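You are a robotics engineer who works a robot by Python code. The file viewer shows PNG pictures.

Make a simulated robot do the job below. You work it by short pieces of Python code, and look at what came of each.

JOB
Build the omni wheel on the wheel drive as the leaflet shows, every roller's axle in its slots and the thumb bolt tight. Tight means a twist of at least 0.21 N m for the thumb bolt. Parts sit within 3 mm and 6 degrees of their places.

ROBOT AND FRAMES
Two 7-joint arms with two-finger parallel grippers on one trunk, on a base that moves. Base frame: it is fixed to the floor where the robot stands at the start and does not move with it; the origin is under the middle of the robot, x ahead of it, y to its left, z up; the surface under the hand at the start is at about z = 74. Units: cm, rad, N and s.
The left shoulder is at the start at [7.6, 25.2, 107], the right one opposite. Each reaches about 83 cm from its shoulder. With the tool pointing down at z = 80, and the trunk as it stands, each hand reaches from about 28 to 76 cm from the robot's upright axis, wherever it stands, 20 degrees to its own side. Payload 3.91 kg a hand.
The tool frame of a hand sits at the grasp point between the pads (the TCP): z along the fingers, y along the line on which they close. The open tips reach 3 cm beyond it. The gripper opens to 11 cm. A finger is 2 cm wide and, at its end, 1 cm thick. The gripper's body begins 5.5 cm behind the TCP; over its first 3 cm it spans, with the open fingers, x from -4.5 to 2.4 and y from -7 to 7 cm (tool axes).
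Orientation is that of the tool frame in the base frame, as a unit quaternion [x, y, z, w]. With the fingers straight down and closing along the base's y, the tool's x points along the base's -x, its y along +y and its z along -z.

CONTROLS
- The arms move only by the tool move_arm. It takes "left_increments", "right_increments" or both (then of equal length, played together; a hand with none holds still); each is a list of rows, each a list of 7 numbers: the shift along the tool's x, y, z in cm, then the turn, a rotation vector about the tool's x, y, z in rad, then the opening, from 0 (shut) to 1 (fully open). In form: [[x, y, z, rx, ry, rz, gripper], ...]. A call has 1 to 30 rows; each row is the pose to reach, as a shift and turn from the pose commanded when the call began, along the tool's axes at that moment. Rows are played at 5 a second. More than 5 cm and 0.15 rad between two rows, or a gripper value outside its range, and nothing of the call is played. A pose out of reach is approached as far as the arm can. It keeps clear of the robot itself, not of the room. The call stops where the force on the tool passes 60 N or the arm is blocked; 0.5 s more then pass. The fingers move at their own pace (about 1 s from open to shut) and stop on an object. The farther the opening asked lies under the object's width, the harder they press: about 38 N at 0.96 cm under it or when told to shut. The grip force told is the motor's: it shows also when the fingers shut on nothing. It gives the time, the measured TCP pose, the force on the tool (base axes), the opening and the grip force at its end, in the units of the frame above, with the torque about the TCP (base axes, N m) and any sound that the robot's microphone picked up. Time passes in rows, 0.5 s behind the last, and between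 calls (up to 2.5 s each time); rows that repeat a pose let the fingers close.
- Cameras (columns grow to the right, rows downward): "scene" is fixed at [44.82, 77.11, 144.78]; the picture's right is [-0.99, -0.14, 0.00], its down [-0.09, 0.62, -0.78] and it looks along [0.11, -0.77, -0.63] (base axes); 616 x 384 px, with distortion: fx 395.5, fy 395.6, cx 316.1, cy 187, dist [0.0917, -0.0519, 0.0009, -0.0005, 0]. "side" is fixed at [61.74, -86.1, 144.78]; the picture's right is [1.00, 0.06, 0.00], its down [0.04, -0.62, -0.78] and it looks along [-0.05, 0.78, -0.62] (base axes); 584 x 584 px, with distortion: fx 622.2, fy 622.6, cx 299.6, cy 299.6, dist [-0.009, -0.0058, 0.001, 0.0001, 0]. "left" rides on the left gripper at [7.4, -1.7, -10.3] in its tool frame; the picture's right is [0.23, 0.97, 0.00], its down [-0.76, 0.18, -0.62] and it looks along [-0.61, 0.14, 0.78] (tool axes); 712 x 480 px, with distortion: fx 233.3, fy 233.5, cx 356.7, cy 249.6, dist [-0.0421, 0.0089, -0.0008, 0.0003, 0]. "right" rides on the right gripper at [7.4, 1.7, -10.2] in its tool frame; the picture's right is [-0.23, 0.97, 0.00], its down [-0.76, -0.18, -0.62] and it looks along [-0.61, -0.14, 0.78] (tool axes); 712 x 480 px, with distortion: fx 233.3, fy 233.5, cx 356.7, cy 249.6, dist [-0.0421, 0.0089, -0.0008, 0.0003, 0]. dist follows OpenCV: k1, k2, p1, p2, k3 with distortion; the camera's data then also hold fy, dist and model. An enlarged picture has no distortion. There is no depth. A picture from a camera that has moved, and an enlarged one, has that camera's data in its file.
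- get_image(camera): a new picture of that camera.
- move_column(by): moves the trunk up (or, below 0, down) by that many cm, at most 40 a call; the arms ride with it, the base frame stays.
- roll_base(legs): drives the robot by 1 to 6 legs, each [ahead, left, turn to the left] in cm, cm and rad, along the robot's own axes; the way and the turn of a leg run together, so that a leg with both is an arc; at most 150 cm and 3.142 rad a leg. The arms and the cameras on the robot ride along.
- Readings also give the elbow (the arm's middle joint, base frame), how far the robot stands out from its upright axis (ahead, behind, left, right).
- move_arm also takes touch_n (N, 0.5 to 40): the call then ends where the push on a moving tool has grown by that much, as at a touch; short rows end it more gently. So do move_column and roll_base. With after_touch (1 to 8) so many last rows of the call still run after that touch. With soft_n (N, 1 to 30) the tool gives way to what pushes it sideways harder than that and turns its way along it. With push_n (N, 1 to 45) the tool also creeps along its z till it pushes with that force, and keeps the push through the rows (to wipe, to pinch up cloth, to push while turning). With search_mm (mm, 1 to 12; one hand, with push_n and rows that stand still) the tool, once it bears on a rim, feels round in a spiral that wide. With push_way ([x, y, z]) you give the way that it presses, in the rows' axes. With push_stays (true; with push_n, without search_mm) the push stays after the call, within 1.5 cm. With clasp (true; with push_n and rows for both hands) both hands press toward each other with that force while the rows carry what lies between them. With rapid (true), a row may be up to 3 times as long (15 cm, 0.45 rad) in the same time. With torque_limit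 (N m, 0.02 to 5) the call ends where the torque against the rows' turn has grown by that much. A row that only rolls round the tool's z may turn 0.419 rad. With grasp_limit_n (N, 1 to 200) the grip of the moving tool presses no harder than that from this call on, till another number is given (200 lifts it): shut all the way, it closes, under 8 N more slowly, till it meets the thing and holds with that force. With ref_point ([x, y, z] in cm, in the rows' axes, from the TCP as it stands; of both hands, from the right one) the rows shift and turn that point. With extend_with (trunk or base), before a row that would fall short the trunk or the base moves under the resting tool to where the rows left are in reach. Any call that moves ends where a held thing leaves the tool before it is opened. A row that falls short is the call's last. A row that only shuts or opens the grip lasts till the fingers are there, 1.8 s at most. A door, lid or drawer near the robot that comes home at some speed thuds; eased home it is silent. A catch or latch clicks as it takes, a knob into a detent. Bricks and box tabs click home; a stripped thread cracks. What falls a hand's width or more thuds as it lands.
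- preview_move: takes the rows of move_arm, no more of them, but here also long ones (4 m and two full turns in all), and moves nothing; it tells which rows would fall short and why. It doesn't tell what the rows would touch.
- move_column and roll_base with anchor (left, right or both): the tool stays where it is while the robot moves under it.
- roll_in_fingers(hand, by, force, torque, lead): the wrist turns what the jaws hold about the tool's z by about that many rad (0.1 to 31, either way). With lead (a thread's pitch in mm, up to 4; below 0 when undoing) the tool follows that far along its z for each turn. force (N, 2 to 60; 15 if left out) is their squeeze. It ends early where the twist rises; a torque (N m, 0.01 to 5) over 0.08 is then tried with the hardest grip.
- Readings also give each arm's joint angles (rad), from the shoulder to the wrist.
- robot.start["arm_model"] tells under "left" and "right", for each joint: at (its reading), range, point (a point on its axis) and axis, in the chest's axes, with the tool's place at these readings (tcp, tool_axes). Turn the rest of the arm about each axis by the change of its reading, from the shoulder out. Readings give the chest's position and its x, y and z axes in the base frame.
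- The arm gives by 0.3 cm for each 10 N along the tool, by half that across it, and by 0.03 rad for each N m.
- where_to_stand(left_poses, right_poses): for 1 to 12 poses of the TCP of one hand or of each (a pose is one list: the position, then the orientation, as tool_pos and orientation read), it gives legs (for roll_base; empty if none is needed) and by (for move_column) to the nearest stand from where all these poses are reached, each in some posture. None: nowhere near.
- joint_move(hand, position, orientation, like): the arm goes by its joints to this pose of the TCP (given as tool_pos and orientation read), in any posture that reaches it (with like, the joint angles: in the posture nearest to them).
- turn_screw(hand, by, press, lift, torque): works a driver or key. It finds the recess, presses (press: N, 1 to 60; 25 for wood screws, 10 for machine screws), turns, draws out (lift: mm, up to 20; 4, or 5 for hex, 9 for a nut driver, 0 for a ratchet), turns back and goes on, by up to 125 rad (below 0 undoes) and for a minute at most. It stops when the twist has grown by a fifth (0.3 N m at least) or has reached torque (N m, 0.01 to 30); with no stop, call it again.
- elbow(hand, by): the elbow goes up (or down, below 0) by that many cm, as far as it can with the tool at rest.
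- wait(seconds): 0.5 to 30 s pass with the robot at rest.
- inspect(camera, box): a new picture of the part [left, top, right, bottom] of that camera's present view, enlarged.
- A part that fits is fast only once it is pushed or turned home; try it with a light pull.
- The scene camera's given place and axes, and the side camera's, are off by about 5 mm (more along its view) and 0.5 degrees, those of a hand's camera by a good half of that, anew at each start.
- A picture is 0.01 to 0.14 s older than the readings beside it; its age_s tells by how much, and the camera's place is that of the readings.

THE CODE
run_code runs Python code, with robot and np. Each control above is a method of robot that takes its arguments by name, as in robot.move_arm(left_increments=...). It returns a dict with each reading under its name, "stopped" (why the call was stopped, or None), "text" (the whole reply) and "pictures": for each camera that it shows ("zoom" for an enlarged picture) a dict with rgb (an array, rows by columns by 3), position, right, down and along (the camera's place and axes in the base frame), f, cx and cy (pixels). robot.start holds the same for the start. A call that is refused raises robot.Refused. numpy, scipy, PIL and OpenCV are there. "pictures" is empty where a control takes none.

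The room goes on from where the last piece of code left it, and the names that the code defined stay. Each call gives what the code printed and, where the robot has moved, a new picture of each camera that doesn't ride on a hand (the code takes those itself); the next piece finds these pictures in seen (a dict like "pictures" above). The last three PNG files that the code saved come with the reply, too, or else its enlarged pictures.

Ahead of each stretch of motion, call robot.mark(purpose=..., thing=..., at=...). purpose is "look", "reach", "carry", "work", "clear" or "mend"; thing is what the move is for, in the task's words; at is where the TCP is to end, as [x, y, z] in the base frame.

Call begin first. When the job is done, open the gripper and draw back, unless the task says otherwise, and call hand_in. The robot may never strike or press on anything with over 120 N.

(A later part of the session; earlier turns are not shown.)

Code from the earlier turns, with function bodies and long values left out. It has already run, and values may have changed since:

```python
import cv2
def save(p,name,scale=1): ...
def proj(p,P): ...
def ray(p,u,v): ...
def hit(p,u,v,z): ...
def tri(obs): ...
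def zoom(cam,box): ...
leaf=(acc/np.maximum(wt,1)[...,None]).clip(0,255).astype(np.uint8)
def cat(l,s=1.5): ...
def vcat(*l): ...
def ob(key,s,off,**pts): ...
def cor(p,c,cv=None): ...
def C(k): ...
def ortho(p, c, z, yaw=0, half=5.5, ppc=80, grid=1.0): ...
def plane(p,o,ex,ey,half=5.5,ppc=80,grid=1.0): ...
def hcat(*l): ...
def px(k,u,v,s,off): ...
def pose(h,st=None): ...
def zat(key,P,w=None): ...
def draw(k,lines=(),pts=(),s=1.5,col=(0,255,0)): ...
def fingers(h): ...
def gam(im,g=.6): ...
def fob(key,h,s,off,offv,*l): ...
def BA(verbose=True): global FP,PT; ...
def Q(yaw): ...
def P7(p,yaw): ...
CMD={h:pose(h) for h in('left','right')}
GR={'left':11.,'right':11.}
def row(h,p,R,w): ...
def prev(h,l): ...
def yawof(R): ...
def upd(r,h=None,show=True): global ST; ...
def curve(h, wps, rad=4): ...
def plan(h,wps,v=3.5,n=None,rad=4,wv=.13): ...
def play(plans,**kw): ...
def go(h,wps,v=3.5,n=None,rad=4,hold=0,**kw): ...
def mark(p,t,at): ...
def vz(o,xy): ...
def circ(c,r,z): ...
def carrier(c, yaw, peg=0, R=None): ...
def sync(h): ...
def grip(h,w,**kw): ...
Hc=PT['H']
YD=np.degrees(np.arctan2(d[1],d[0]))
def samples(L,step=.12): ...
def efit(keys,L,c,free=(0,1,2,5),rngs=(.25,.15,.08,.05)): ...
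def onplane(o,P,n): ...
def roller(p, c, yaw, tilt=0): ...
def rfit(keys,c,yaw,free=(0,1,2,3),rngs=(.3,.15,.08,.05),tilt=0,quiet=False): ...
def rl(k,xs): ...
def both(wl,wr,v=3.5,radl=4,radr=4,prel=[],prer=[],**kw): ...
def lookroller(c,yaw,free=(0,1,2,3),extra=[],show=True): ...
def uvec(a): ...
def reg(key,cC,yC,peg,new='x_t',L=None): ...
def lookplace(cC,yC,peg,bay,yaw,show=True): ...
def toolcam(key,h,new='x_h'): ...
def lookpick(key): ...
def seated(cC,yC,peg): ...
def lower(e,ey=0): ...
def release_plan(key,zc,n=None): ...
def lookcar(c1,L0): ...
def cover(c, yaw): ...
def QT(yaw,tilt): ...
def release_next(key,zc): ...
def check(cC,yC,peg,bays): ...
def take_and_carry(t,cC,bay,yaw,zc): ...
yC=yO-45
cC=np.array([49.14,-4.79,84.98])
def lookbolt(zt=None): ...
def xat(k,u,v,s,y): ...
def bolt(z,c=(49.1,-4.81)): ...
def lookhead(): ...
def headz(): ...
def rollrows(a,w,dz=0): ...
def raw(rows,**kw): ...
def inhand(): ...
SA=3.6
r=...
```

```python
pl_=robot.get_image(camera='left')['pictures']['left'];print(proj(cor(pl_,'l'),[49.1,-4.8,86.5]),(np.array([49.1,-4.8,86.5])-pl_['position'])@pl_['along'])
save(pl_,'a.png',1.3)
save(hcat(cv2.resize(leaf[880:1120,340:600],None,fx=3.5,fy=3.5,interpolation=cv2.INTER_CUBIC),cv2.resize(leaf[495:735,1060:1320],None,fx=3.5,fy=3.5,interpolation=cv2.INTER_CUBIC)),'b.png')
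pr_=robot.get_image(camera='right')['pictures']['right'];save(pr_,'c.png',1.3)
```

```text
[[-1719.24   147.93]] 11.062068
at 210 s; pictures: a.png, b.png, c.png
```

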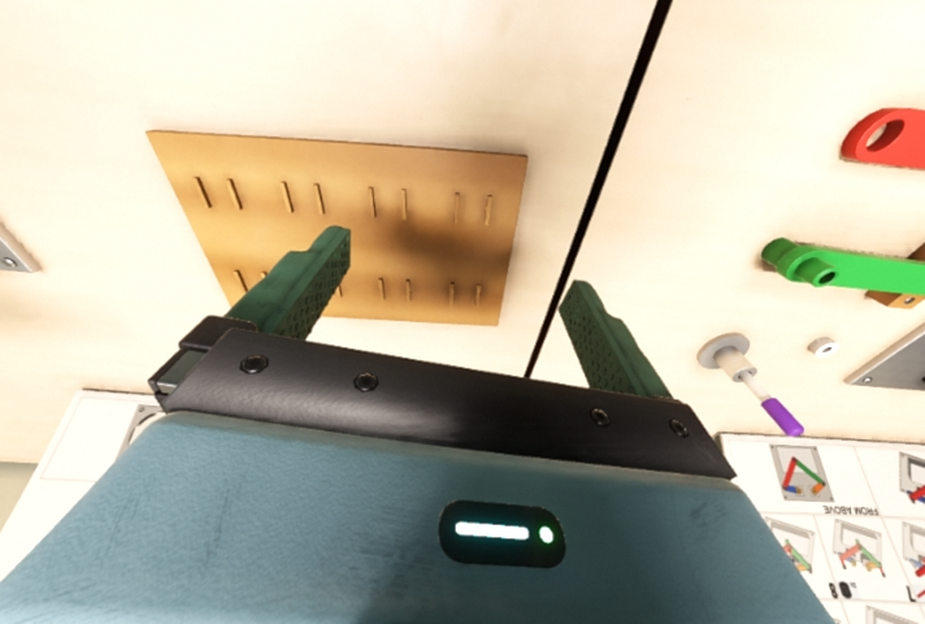

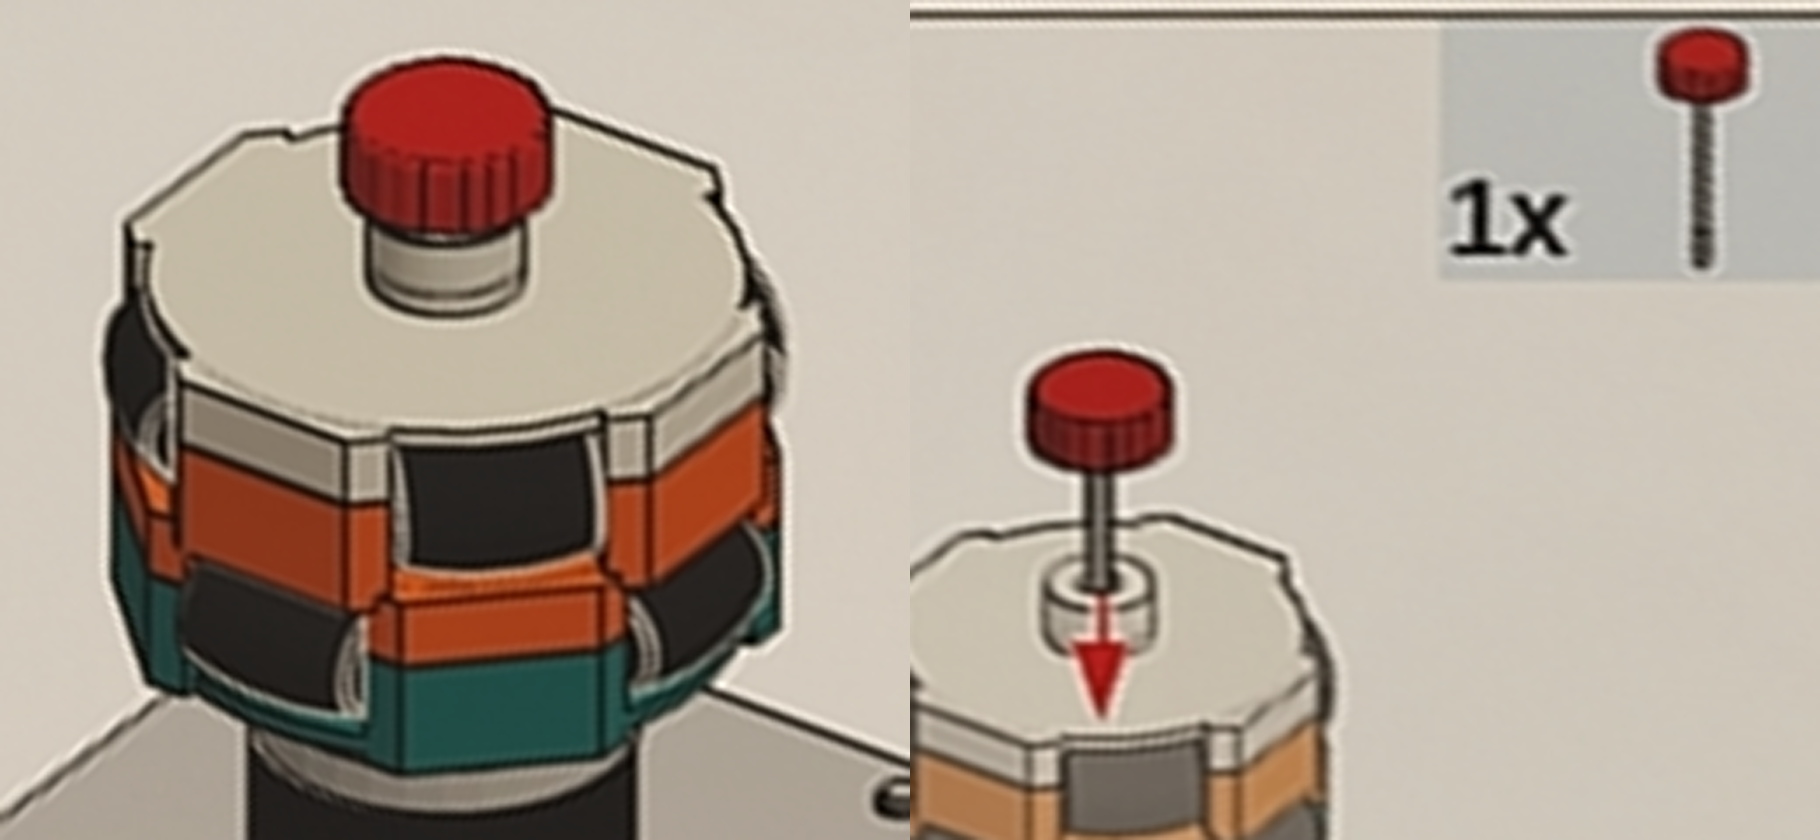

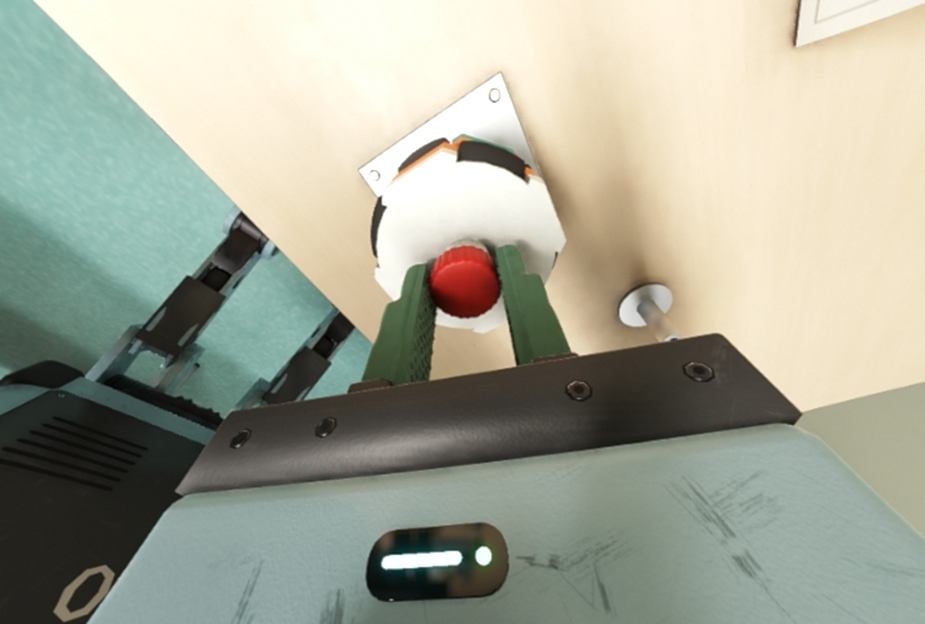

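```python
mark('work','thumb bolt',pose('right')[0])
r=raw([[0,0,0,0,0,0.025*(i+1),0] for i in range(24)],grasp_limit_n=38,torque_limit=.28);print(r['right_grasp_force'])
```

```text
t 212.7 [49.11 -4.73 89.55] [-126.26    0.21   -0.41] F [-0.6, 0.8, -0.8] T [-0.04, -0.24, -0.16] w 3.06 j7 0.377 elb 115.22 stopped in row 6 (right hand): the torque grew by the amount asked; the commanded pose is now the measured one
36.4
at 213 s; pictures: scene, side
```

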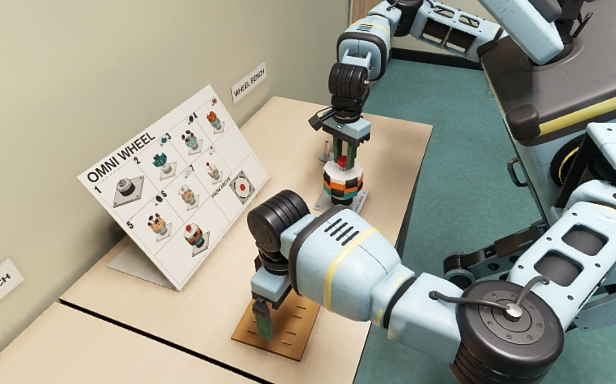

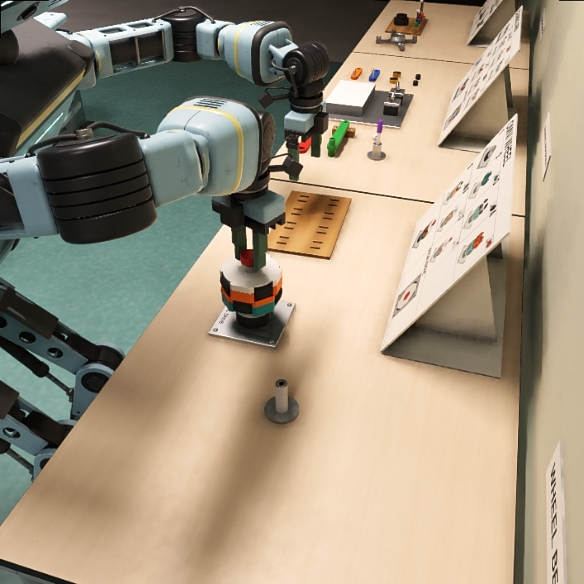

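```python
for i in range(8):
    r=raw([[0,0,0,0,0,.02,0],[0,0,0,0,0,.04,0]])
    if r['stopped'] or abs(r['right_torque'][2])>=.29 or 'sound' in r['text']: break
print(r['text'][-600:])
```

```text
t 213.5 [49.11 -4.73 89.55] [-127.54    0.2    -0.41] F [-0.3, -0.2, 0.7] T [0.06, 0.19, 0.28] w 3.06 j7 0.401 elb 115.22 None
t 214.2 [49.11 -4.74 89.55] [-129.69    0.35   -0.47] F [-0.4, -0.5, 0.4] T [0.02, 0.05, 0.3] w 3.06 j7 0.438 elb 115.48 None
 [49.11, -4.74, 89.55]
right_orientation: [0.905, 0.425, 0.001, -0.005]
right_contact_force: [-0.4, -0.5, 0.4]
right_torque: [0.02, 0.05, 0.3]
right_gripper_width: 3.06
right_grasp_force: 35.8
right_joint angles: [2.428, 0.328, -1.885, 1.721, -1.309, 1.316, 0.438]
right_elbow: [38.79, -32.87, 115.48]
right joints allow a turn about the tool's z of: [2.967, -3.491]
trunk travel left (down, up): [-32.9, 18.5]
robot x, y, heading: [0.33, -0.1, 0.005]
stands out: [61.0, 31.1, 57.7, 39.9]
chest position: [5.9, 0.03, 107.5]
chest axes: [[0.8478, 0.0, -0.5303], [0.0, 1.0, 0.0], [0.5303, 0.0, 0.8478]]
at 214 s; pictures: scene, side
```

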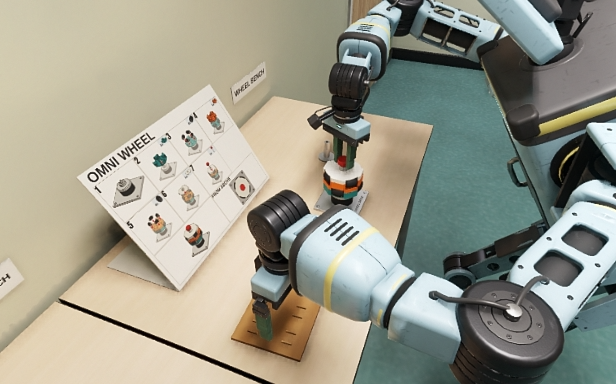

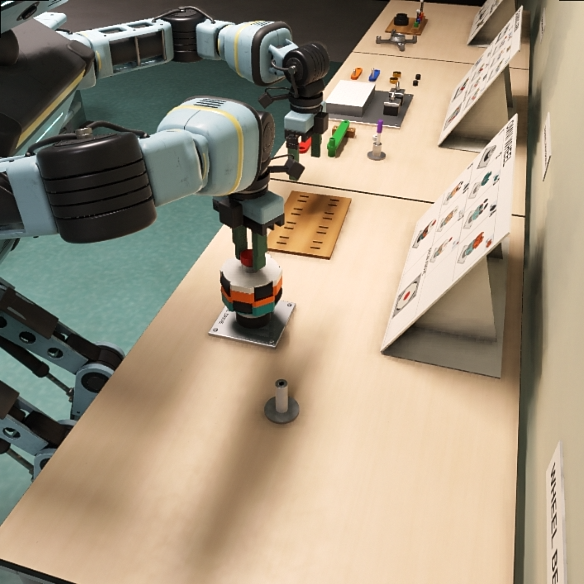

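```python
p0,R0=CMD['right'];end=[42,-27,97]
mark('clear','thumb bolt',end)
pre=[(p0,R0,5.5)];GR['right']=5.5
r=play({'right':pre+plan('right',[(p0+[0,0,7],R0,7),(end,-75,11)],rad=3)})
c=np.array([49.1,-4.8,82.5]);zat('s_b',c);zat('c_b',c)
x,L=efit(['s_b','c_b'],cover(cC,yC)[:-2],cC,free=range(6));print('cover yaw vs drive',yC+x[5]-YD,'offset',(cC+x[:3]-Hc)[:2])
hb_=np.array([49.1,-4.82,87.98]);efit(['s_b','c_b'],bolt(87.98),hb_,free=(0,1,2))
save(draw('s_b',[],s=1.75),'a.png');save(draw('c_b',[],s=2),'b.png')
```

```text
right t 217.7 pos [ 41.8  -26.84  96.89] ypr [-75.87   0.2   -0.3 ] cmd [ 42. -27.  97.] F [-0.8, 0.3, -0.3] T [-0.01, 0.01, 0.0] w 11.01 g 0.1 stop None
fit ['s_b', 'c_b'] d [ 0.01 -0.03 -0.02 -0.18 -0.04 -0.15] c [49.15 -4.82 84.96] n 433 med 0.012
cover yaw vs drive 0.31060413420069644 offset [0.06 0.01]
fit ['s_b', 'c_b'] d [-0.   -0.01 -0.    0.    0.    0.  ] c [49.1  -4.83 87.98] n 242 med 0.018
at 218 s; pictures: scene, side, a.png, b.png
```

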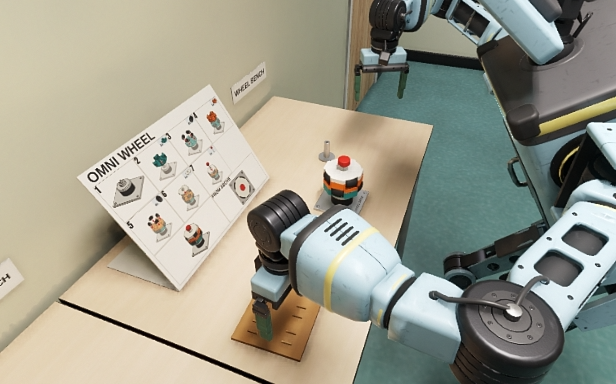

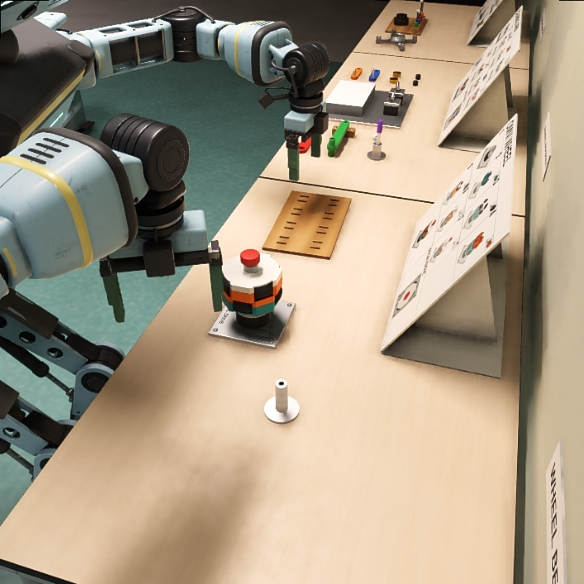

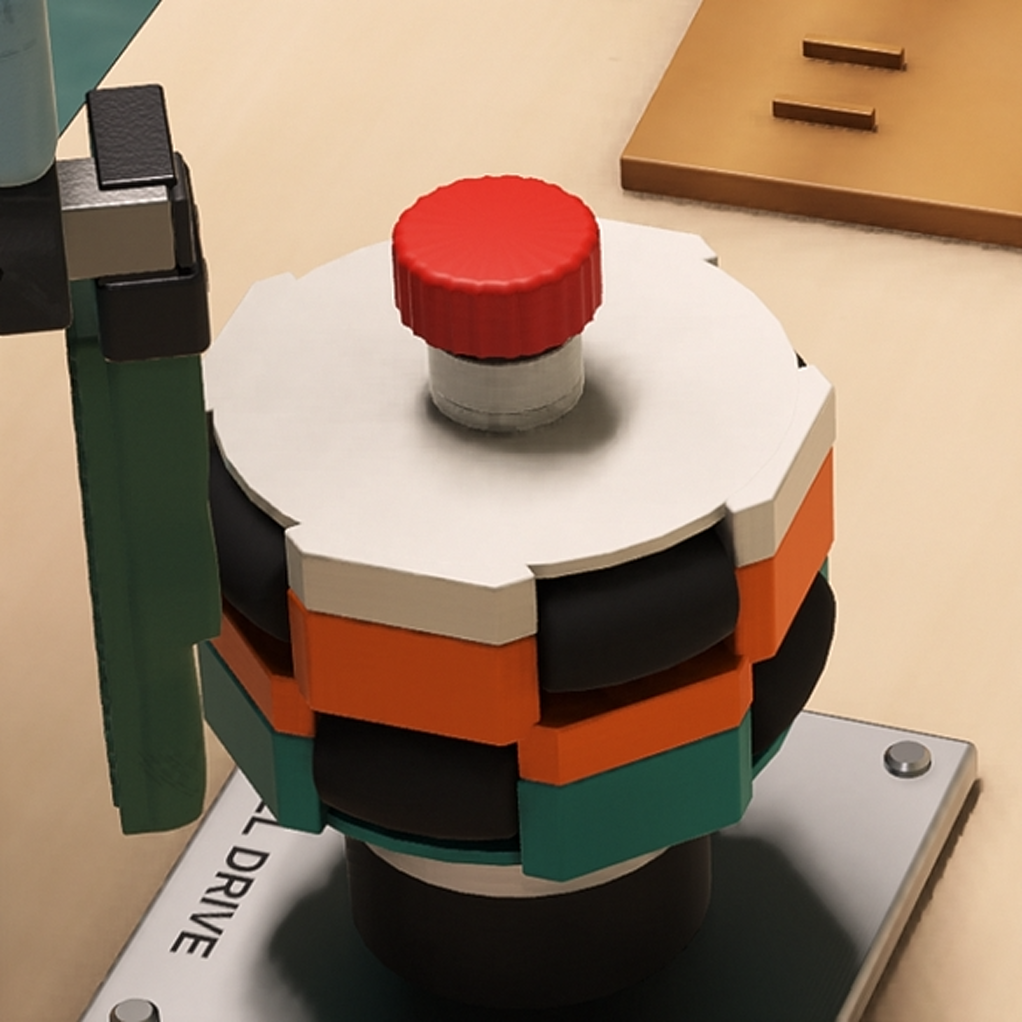

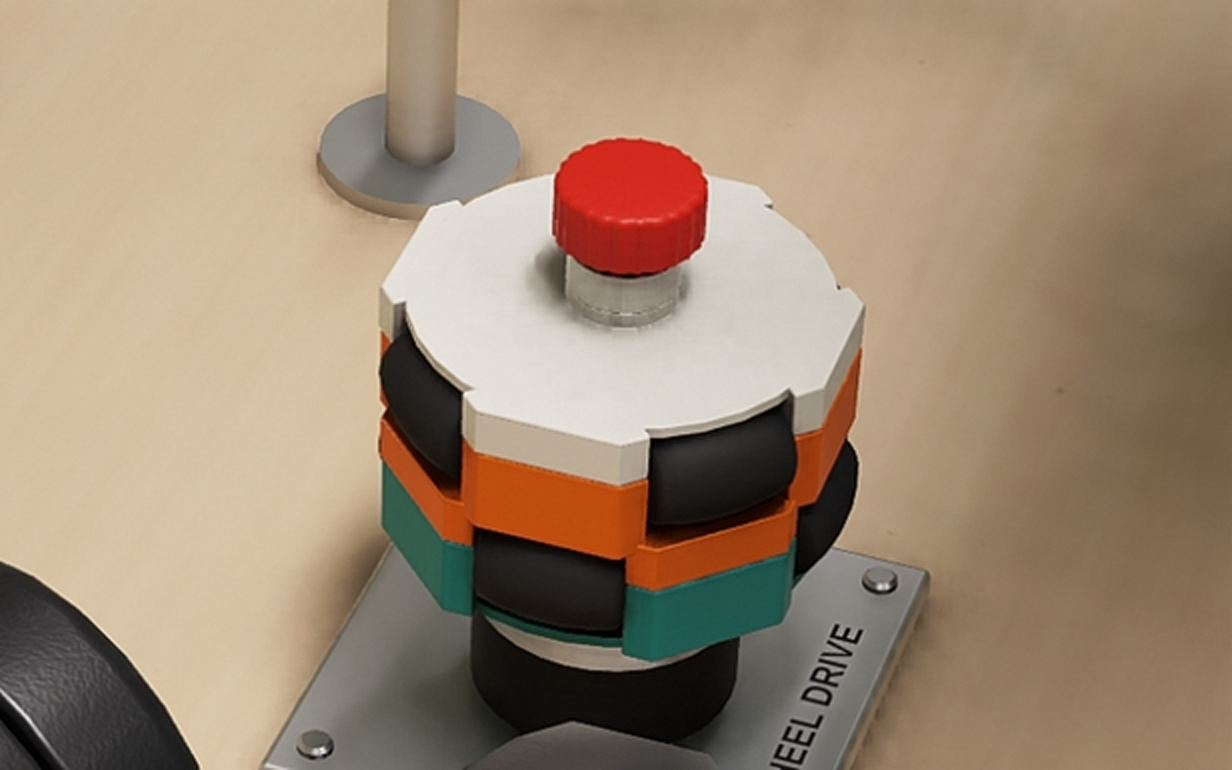

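Request:
hand_in()

```text
Handed in.
```

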